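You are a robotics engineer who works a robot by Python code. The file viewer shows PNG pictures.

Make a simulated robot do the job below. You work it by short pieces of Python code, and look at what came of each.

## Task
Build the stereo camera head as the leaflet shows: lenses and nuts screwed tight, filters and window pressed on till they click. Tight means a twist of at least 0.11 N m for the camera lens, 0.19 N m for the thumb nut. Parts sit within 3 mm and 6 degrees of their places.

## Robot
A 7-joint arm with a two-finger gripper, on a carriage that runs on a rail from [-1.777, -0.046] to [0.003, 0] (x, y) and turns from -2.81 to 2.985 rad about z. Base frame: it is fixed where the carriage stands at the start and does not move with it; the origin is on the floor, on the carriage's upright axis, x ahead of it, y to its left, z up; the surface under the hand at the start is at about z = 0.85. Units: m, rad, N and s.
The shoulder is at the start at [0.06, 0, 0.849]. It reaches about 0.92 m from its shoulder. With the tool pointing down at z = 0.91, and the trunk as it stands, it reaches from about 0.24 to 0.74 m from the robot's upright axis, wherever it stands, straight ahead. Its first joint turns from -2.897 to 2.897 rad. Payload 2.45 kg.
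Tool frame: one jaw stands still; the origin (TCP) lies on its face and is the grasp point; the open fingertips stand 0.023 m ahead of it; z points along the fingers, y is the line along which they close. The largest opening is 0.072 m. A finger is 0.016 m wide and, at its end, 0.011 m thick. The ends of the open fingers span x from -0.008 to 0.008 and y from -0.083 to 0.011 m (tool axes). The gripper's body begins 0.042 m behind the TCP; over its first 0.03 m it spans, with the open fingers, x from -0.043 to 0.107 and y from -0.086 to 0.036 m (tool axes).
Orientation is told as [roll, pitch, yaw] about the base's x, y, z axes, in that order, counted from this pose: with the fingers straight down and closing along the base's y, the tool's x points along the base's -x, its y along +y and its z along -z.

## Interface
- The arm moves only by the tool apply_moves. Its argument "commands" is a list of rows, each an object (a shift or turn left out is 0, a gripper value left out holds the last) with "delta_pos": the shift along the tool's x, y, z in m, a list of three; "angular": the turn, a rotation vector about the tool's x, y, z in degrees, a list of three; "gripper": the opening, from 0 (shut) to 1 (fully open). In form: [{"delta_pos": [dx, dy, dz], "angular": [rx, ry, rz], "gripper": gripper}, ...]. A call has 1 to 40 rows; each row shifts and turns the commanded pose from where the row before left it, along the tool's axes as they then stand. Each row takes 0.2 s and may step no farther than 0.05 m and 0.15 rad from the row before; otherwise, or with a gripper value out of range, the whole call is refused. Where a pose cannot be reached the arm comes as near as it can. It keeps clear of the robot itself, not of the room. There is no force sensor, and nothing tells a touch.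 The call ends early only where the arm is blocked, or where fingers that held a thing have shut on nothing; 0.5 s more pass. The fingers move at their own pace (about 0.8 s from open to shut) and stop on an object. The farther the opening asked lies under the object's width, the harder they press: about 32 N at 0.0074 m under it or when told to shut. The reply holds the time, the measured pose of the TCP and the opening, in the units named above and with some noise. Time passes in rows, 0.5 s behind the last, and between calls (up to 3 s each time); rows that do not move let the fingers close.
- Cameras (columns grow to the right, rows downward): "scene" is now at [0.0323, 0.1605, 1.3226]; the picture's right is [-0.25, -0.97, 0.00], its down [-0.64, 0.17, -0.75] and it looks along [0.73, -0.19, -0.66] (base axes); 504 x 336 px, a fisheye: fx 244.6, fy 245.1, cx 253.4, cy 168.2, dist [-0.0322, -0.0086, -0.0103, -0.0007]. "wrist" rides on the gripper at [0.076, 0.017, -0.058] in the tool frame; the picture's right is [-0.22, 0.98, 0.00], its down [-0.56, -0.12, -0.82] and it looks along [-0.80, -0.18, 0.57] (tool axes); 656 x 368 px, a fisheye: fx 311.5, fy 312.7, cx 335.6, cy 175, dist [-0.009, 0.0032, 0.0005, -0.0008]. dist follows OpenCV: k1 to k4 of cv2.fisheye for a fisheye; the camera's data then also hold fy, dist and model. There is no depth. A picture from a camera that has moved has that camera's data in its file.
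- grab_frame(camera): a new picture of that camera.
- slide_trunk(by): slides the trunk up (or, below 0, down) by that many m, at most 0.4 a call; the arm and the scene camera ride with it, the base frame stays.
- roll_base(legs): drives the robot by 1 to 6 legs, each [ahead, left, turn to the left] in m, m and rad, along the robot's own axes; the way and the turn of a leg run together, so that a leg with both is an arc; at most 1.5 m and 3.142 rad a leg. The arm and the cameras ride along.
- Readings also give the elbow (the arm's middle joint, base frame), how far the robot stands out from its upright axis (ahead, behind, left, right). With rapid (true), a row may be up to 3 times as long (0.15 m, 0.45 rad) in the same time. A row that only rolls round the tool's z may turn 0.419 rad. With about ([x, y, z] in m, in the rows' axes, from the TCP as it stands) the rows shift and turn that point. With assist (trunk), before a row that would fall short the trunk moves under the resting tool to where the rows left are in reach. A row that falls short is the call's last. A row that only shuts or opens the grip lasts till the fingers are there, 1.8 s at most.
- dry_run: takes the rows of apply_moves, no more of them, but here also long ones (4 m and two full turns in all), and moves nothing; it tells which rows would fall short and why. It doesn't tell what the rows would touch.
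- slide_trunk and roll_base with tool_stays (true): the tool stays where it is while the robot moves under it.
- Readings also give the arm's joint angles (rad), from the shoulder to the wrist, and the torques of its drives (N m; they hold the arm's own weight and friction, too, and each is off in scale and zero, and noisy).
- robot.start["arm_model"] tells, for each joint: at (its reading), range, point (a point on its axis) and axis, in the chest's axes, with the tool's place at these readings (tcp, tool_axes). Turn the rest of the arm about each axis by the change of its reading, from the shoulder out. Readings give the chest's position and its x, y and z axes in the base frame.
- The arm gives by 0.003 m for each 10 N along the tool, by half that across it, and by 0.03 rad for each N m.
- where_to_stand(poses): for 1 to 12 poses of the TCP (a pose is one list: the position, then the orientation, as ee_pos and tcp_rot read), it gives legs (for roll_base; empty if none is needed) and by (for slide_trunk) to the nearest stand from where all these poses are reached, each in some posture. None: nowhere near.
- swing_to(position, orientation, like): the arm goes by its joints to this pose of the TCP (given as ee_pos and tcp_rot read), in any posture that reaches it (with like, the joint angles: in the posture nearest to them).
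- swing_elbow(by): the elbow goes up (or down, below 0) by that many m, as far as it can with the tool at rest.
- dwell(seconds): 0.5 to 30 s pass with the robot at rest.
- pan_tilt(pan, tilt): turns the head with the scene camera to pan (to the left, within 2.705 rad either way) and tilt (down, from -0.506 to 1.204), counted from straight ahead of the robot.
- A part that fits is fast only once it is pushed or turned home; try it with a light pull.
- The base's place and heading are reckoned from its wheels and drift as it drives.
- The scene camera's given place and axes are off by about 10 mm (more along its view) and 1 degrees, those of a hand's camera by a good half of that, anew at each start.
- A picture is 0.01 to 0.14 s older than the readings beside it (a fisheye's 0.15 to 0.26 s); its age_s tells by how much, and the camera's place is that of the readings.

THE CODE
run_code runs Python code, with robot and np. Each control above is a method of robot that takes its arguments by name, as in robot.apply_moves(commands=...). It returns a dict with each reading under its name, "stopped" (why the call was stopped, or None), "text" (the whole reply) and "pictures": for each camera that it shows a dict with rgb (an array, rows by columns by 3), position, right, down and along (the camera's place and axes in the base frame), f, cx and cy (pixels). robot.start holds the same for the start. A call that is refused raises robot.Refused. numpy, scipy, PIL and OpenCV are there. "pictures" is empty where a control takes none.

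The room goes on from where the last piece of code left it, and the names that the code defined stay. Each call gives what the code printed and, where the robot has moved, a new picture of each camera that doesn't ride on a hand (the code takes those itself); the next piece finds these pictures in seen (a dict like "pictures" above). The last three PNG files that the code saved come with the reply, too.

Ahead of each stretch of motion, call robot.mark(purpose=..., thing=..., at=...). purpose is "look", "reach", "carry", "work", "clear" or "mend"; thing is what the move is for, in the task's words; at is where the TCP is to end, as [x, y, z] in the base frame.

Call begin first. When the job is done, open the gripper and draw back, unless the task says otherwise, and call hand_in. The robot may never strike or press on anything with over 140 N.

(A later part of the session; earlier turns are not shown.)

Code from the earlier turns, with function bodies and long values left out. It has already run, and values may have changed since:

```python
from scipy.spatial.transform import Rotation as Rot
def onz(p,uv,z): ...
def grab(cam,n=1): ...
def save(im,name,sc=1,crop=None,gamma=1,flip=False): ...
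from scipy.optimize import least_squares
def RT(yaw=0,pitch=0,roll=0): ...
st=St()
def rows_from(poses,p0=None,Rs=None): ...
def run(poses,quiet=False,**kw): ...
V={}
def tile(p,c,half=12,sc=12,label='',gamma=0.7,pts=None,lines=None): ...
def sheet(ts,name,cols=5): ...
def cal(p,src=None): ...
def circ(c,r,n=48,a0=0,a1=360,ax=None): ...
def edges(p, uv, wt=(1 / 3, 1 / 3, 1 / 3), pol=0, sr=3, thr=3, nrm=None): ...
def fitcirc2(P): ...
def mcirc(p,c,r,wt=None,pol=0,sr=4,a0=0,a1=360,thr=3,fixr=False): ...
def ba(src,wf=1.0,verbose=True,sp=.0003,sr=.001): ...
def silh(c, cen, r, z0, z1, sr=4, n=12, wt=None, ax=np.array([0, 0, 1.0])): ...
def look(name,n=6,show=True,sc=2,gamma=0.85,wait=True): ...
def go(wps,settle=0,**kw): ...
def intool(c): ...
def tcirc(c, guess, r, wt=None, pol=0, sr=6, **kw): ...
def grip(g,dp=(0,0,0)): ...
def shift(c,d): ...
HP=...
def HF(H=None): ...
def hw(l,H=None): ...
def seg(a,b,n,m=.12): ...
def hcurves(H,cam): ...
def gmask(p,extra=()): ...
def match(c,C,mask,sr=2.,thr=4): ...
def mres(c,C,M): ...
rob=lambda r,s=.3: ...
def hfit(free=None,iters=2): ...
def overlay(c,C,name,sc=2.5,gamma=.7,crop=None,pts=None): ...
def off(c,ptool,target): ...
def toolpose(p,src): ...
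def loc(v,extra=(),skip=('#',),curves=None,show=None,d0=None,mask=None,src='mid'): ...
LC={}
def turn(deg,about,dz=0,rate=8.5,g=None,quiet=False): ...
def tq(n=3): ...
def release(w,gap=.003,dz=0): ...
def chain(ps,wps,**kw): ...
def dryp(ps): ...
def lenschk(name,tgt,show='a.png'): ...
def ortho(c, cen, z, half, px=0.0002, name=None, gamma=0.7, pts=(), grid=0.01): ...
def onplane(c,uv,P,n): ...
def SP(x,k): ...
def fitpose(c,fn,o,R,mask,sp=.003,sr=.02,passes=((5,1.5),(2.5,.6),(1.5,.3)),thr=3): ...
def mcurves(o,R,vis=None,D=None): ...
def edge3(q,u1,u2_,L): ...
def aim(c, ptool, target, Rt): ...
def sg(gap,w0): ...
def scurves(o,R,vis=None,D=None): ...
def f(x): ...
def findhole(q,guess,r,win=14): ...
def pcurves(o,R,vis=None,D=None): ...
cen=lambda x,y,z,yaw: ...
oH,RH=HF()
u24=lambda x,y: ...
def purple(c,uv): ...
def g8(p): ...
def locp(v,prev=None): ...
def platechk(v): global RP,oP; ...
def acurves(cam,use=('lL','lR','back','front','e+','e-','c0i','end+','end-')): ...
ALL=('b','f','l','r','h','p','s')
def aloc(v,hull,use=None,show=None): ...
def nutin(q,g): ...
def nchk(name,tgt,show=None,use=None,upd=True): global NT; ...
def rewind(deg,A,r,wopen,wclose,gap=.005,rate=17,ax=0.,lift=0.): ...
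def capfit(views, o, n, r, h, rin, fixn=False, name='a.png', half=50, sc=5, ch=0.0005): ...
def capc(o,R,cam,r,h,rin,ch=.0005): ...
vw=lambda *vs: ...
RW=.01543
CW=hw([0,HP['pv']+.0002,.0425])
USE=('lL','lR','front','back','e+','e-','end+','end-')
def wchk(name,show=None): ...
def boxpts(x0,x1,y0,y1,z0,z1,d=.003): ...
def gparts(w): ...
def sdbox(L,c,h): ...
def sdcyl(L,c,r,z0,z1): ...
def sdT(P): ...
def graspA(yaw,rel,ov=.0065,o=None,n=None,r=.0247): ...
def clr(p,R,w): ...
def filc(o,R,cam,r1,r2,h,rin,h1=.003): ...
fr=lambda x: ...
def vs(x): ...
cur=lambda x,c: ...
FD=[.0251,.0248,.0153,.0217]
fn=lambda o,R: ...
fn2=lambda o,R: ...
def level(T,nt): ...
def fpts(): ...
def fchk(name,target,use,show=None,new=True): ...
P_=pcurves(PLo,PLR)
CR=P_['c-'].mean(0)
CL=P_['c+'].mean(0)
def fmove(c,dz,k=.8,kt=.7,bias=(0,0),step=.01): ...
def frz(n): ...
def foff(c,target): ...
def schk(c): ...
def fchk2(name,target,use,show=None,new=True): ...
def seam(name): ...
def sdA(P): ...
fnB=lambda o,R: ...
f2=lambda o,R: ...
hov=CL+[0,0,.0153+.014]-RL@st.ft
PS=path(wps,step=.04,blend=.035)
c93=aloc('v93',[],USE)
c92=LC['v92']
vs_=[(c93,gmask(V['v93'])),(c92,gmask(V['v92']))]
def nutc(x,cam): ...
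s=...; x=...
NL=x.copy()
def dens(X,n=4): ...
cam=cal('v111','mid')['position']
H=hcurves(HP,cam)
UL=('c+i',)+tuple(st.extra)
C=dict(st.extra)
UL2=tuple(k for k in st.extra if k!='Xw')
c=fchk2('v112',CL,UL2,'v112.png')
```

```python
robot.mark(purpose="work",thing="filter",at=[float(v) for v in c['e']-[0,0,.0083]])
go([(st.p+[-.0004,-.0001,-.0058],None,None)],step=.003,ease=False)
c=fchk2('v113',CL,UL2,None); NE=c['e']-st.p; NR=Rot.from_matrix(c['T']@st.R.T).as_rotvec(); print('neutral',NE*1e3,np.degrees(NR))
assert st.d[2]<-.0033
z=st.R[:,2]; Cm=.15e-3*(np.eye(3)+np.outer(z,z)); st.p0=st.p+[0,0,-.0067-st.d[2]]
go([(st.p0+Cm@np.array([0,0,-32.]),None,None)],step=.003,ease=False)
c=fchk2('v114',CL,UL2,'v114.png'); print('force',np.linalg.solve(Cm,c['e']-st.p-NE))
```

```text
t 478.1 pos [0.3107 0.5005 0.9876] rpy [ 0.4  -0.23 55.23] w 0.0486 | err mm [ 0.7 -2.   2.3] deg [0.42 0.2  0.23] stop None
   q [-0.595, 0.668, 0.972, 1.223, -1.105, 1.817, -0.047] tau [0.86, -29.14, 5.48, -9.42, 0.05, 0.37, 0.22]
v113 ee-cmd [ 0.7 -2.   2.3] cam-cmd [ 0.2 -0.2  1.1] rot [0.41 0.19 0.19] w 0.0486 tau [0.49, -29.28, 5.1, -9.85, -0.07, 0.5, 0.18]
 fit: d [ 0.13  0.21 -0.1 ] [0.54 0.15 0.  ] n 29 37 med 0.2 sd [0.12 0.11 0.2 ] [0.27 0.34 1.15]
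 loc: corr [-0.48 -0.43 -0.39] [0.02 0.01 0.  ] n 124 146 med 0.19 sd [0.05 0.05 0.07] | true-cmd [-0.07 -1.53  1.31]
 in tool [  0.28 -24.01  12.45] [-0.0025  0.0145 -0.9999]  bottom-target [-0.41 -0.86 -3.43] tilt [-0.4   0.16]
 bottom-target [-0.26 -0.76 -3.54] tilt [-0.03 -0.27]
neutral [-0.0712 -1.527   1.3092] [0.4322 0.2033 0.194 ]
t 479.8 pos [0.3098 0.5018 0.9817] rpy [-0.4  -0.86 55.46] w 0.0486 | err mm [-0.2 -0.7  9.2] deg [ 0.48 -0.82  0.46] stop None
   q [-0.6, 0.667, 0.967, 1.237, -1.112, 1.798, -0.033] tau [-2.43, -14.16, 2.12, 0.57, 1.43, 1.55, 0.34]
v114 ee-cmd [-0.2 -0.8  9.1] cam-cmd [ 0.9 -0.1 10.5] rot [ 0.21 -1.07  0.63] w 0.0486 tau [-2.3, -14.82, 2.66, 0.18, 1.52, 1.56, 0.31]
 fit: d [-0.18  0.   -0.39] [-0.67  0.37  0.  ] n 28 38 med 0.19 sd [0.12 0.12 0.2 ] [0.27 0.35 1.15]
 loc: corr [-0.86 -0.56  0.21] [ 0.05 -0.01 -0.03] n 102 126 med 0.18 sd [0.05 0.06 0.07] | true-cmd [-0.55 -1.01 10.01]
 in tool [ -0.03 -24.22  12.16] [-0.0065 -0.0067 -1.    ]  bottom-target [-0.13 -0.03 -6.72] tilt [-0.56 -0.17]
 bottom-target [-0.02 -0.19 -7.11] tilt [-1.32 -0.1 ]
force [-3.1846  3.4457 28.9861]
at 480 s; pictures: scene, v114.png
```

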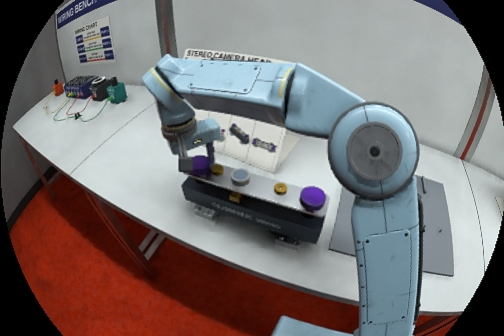

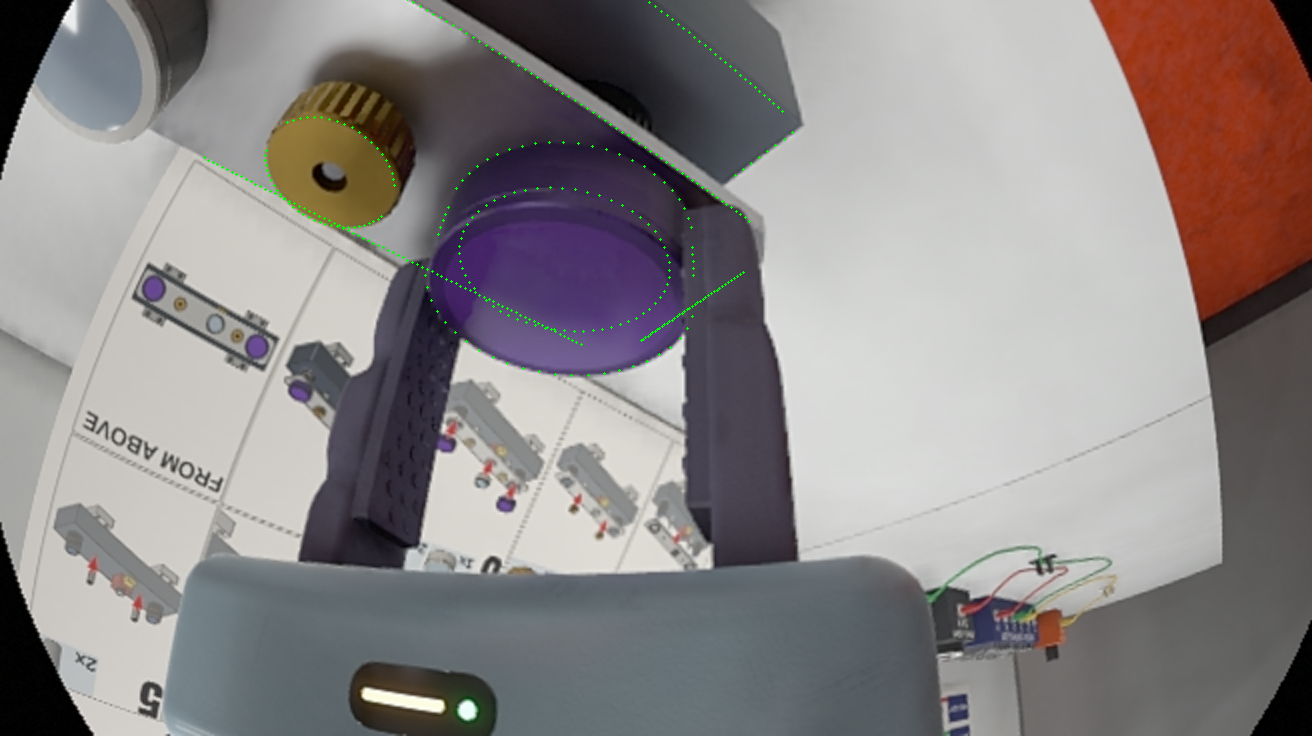

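```python
NE=np.array([.1,-1.,.9])*1e-3; rv=Rot.from_matrix(c['T']@st.R.T).as_rotvec()-np.radians([.27,.27,.08])
Rn=Rot.from_rotvec(rv*.7).as_matrix()@st.R; Tn=Rot.from_rotvec(-rv*.3).as_matrix()@c['T']
st.ft,st.fR=st.ftn
st.pn=c['e']+c['T']@st.ft-Tn@st.ft-NE
go([(st.pn+Cm@np.array([0,0,5.5]),Rn,None)],step=.004,ease=False)
c=fchk2('v115',CL,UL2,None); print('force',np.linalg.solve(Cm,c['e']-st.p-NE))
```

```text
t 481.3 pos [0.3098 0.5017 0.9816] rpy [-0.69 -0.63 55.52] w 0.0486 | err mm [ 0.3 -0.9 -1.8] deg [0.13 0.03 0.16] stop None
   q [-0.604, 0.665, 0.962, 1.237, -1.11, 1.801, -0.038] tau [-0.47, -33.56, 7.46, -11.17, 0.33, 0.32, 0.11]
v115 ee-cmd [ 0.4 -0.9 -1.8] cam-cmd [ 0.6  0.6 -0.8] rot [0.17 0.04 0.19] w 0.0486 tau [-1.37, -34.0, 7.64, -11.89, 0.27, 0.35, 0.16]
 fit: d [ 0.06  0.05 -0.08] [-0.11 -0.17  0.  ] n 30 38 med 0.23 sd [0.13 0.12 0.2 ] [0.27 0.35 1.15]
 loc: corr [-0.43 -0.96  0.54] [ 0.03 -0.02 -0.01] n 109 131 med 0.17 sd [0.05 0.05 0.07] | true-cmd [ 0.04 -1.12 -0.78]
 in tool [  0.03 -24.17  12.08] [-0.0035 -0.0087 -1.    ]  bottom-target [-0.23 -0.1  -6.56] tilt [-0.4  -0.31]
 bottom-target [-0.16 -0.14 -6.65] tilt [-0.4 -0.1]
force [-0.3803 -0.7696 -5.6025]
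at 482 s; pictures: scene
```

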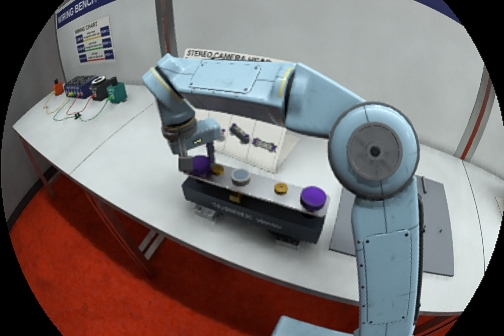

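```python
y=st.R[:,1]; p0=st.pn.copy()
ps=[(p0,st.R.copy(),None),(p0+y*.002,st.R.copy(),.058/.072),(p0+y*.004,st.R.copy(),None),(p0+y*.004+[0,0,.012],st.R.copy(),None)]
end=np.array([.27,.40,1.09])
PS=chain(ps,[(p0+y*.004+[0,0,.06],None,None),(end,RT(30),1.0)],step=.035,blend=.03)
print([min(clr(p,R_,.058)[0].values()) for p,R_,g in PS]); t=robot.dry_run(commands=rows_from(PS))['text']; print(t); assert 'every row' in t
robot.mark(purpose="clear",thing="filter",at=[float(v) for v in end])
run(PS); c=look('v116')
S4=grab('scene',10); save(S4['rgb'],'s.png',5,crop=(160,110,400,270),gamma=.8)
```

```text
[3.5, 3.5, 3.5, 12.4, 25.2, 48.5, 62.0, 72.2, 84.4, 92.9, 98.5]
every row is in reach
t 484.5 pos [0.2705 0.3992 1.0904] rpy [ 0.    0.23 29.97] w 0.0722 | err mm [ 0.5 -0.8  0.4] deg [-0.11  0.2  -0.03] stop None
   q [-0.394, 0.325, 0.974, 1.363, -0.895, 1.944, 0.182] tau [-0.85, -19.02, 2.93, -11.34, -0.08, 0.24, 0.02]
v116 ee-cmd [-0.7 -0.5  0.6] cam-cmd [-0.6 -0.8  1.2] rot [-0.22  0.15  0.04] w 0.0722 tau [-0.34, -17.76, 3.13, -11.75, -0.13, 0.12, 0.07]
at 485 s; pictures: scene, v116.png, s.png
```

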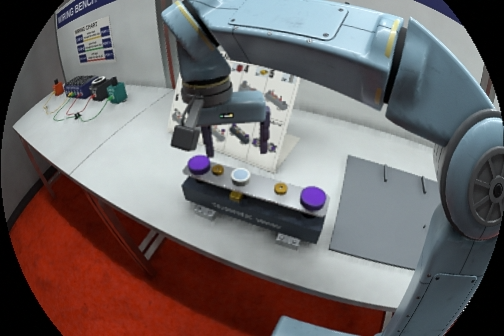

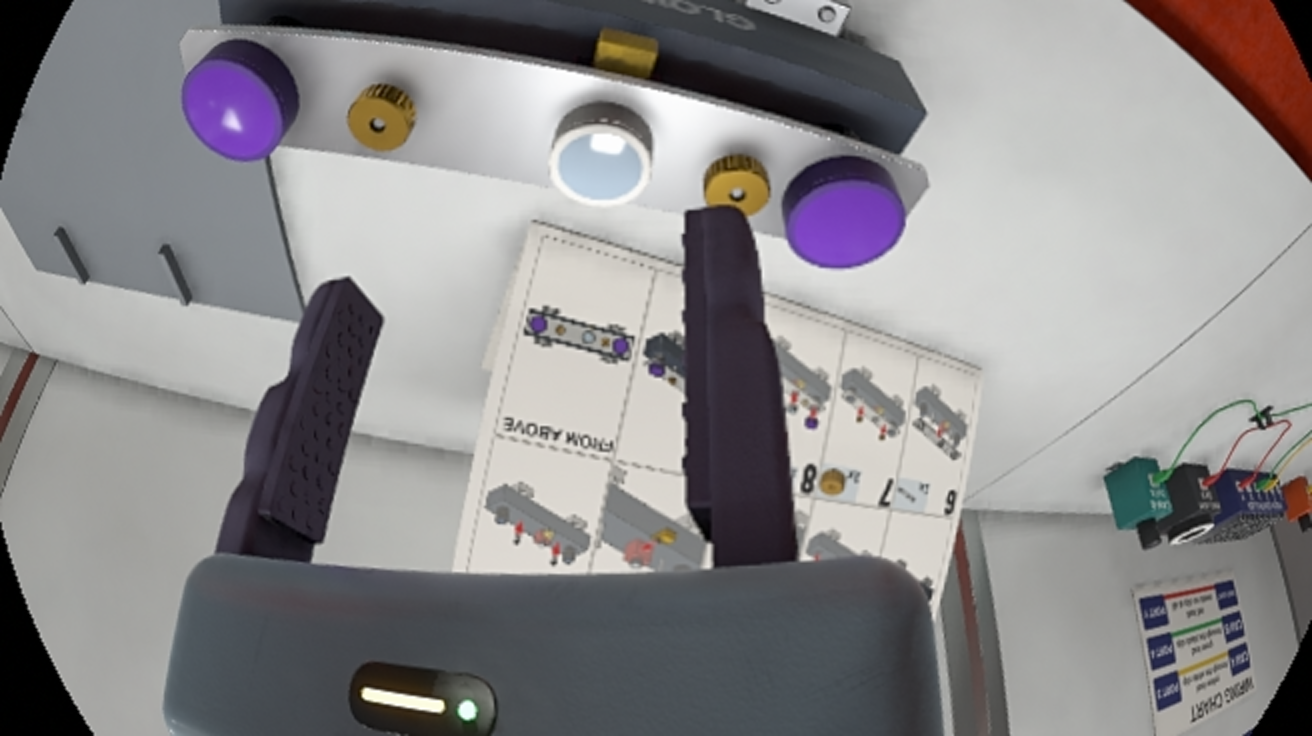

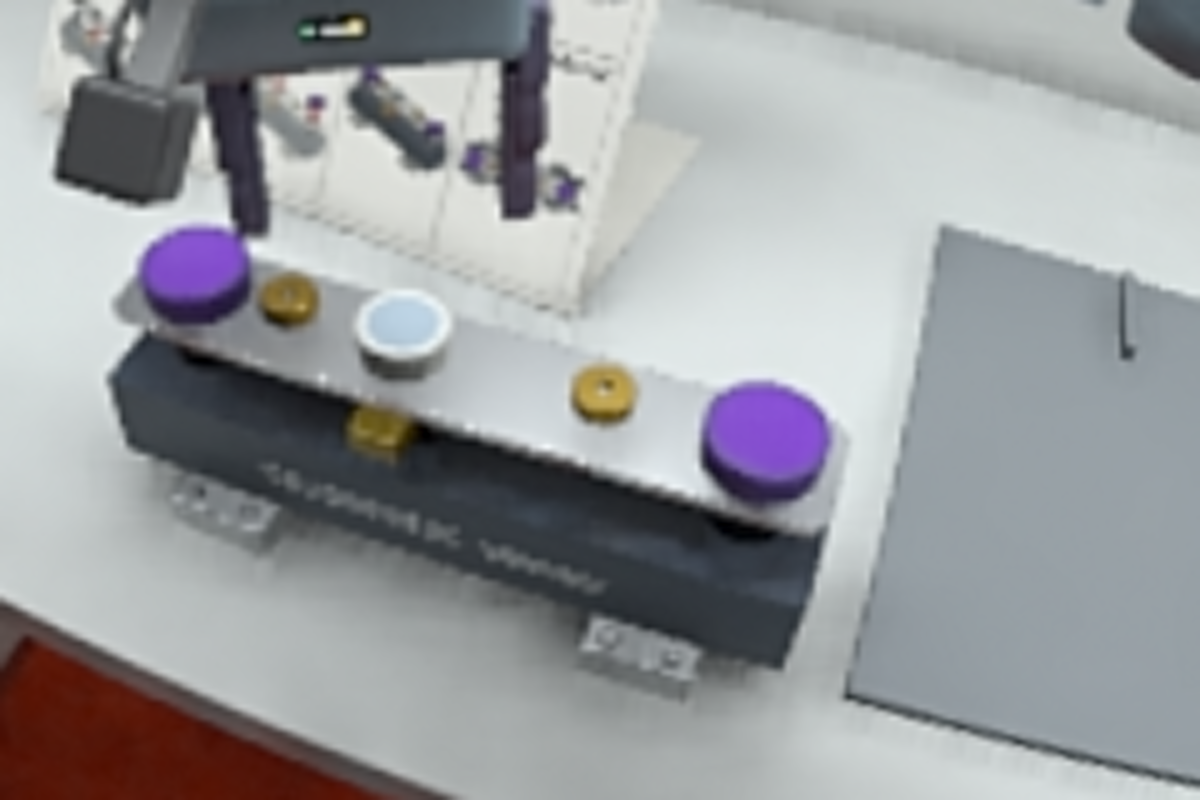

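```python
cam=cal('v116','mid')['position']; H=hcurves(HP,cam)
C={'e+':dens(P_['e+'],2),'e-':dens(P_['e-'],2),'end+':dens(P_['end+'],2),'end-':dens(P_['end-'],2),'f':dens(H['front'],2),**nutc(NL,cam)}
c=loc('v116',[],skip=ALL,curves=C); m=gmask(V['v116']); OV={}
for k,t in(('L',CL),('R',CR)):
    f=lambda o,R:{kk:v for kk,v in filc(o,R,c['position'],*FD).items() if kk!='in'}
    o,R=fitpose(c,f,t+[0,0,.0086],np.eye(3),m,np.array([.0002,.0002,.003]),.01,passes=((2.5,.6),(1.5,.3))); OV.update({k+kk:v for kk,v in f(o,R).items()})
o,R=fitpose(c,lambda o,R:{'w':circ(o,RW,40,ax=R)},CW+[0,0,.0087],np.eye(3),m,np.array([.0002,.0002,.003]),.01,passes=((2.5,.6),(1.5,.3))); OV['w']=circ(o,RW,40,ax=R)
overlay(c,OV,'a.png',3.4,crop=(80,0,480,150))
sheet([tile(V['v112'],[104,152],48,6,'leaflet'),tile(V['v93'],[460,230],48,6,'leaflet'),tile(V['v92'],[287,40],48,6,'slide'),tile(V['v116'],[312,45],48,6,'slide now')],'b.png',2)
```

```text
loc: corr [-0.34 -0.18 -0.95] [-0.04 -0.07  0.02] n 203 274 med 0.23 sd [0.12 0.19 0.13] | true-cmd [-0.99 -0.84 -0.07]
 fit: d [ 0.21 -0.03 -0.42] [-0.49  0.35  0.  ] n 54 58 med 0.1 sd [0.14 0.13 0.22] [0.36 0.35 0.57]
 fit: d [ 0.09  0.06 -0.33] [-0.13 -0.12  0.  ] n 58 58 med 0.11 sd [0.14 0.13 0.2 ] [0.33 0.32 0.57]
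 fit: d [ 0.02 -0.14 -0.23] [-0.19 -0.26 -0.  ] n 36 40 med 0.12 sd [0.19 0.06 0.25] [0.41 0.35 0.57]
at 485 s; pictures: a.png, b.png
```

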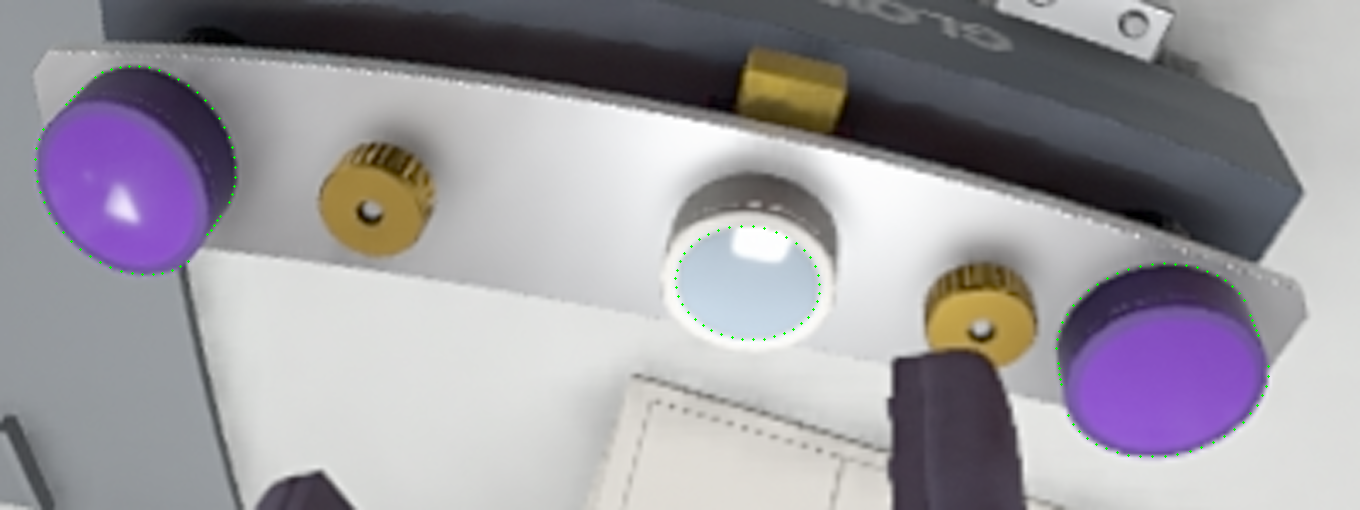

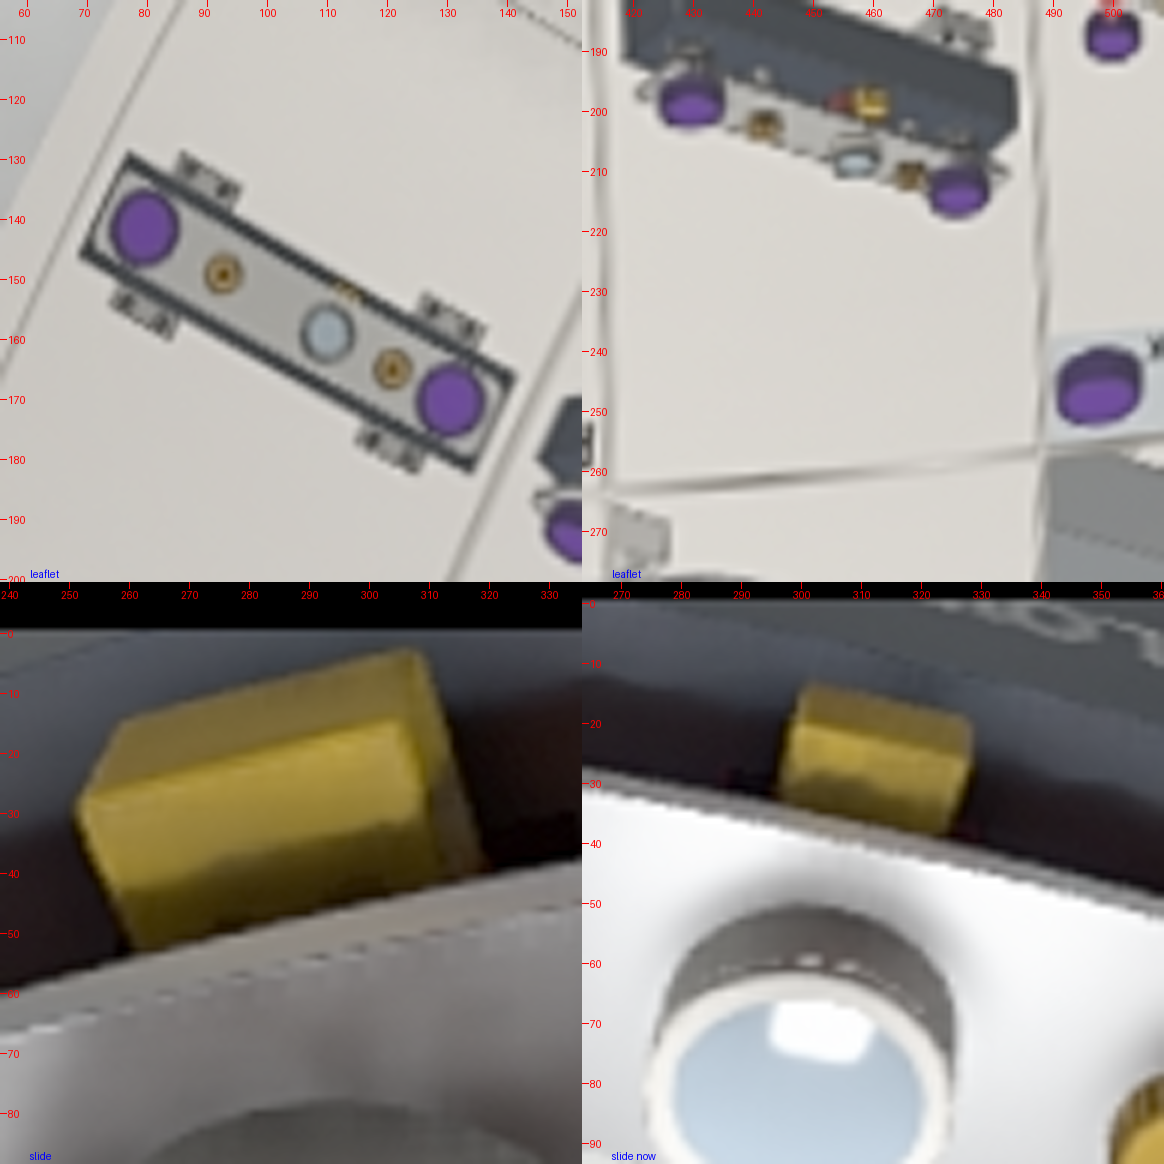

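```python
def ray2(c,u):
    a=np.atleast_2d(onz(c,np.array([u,u],float),.9))[0]; d=a-c['position']; return c['position'],d/np.linalg.norm(d)
for u1,u2 in(((249,27.5),(297.5,21)),((304,14),(328.5,27))):
    A=np.zeros((3,3));b=np.zeros(3)
    for o,d in(ray2(LC['v92'],u1),ray2(LC['v116'],u2)): M=np.eye(3)-np.outer(d,d);A+=M;b+=M@o
    print(((np.linalg.solve(A,b)-oH)@RH*1e3).round(1))
print('housing edge',-HP['a']*1e3,'pocket centre y',HP['pv']*1e3)
```

```text
[-33.2  13.4  17.3]
[-35.4  36.4  21. ]
housing edge -37.38552354898396 pocket centre y 25.133109836794137
at 485 s; pictures: none, as the robot has not moved
```

Request:
hand_in()

```text
Handed in.
```

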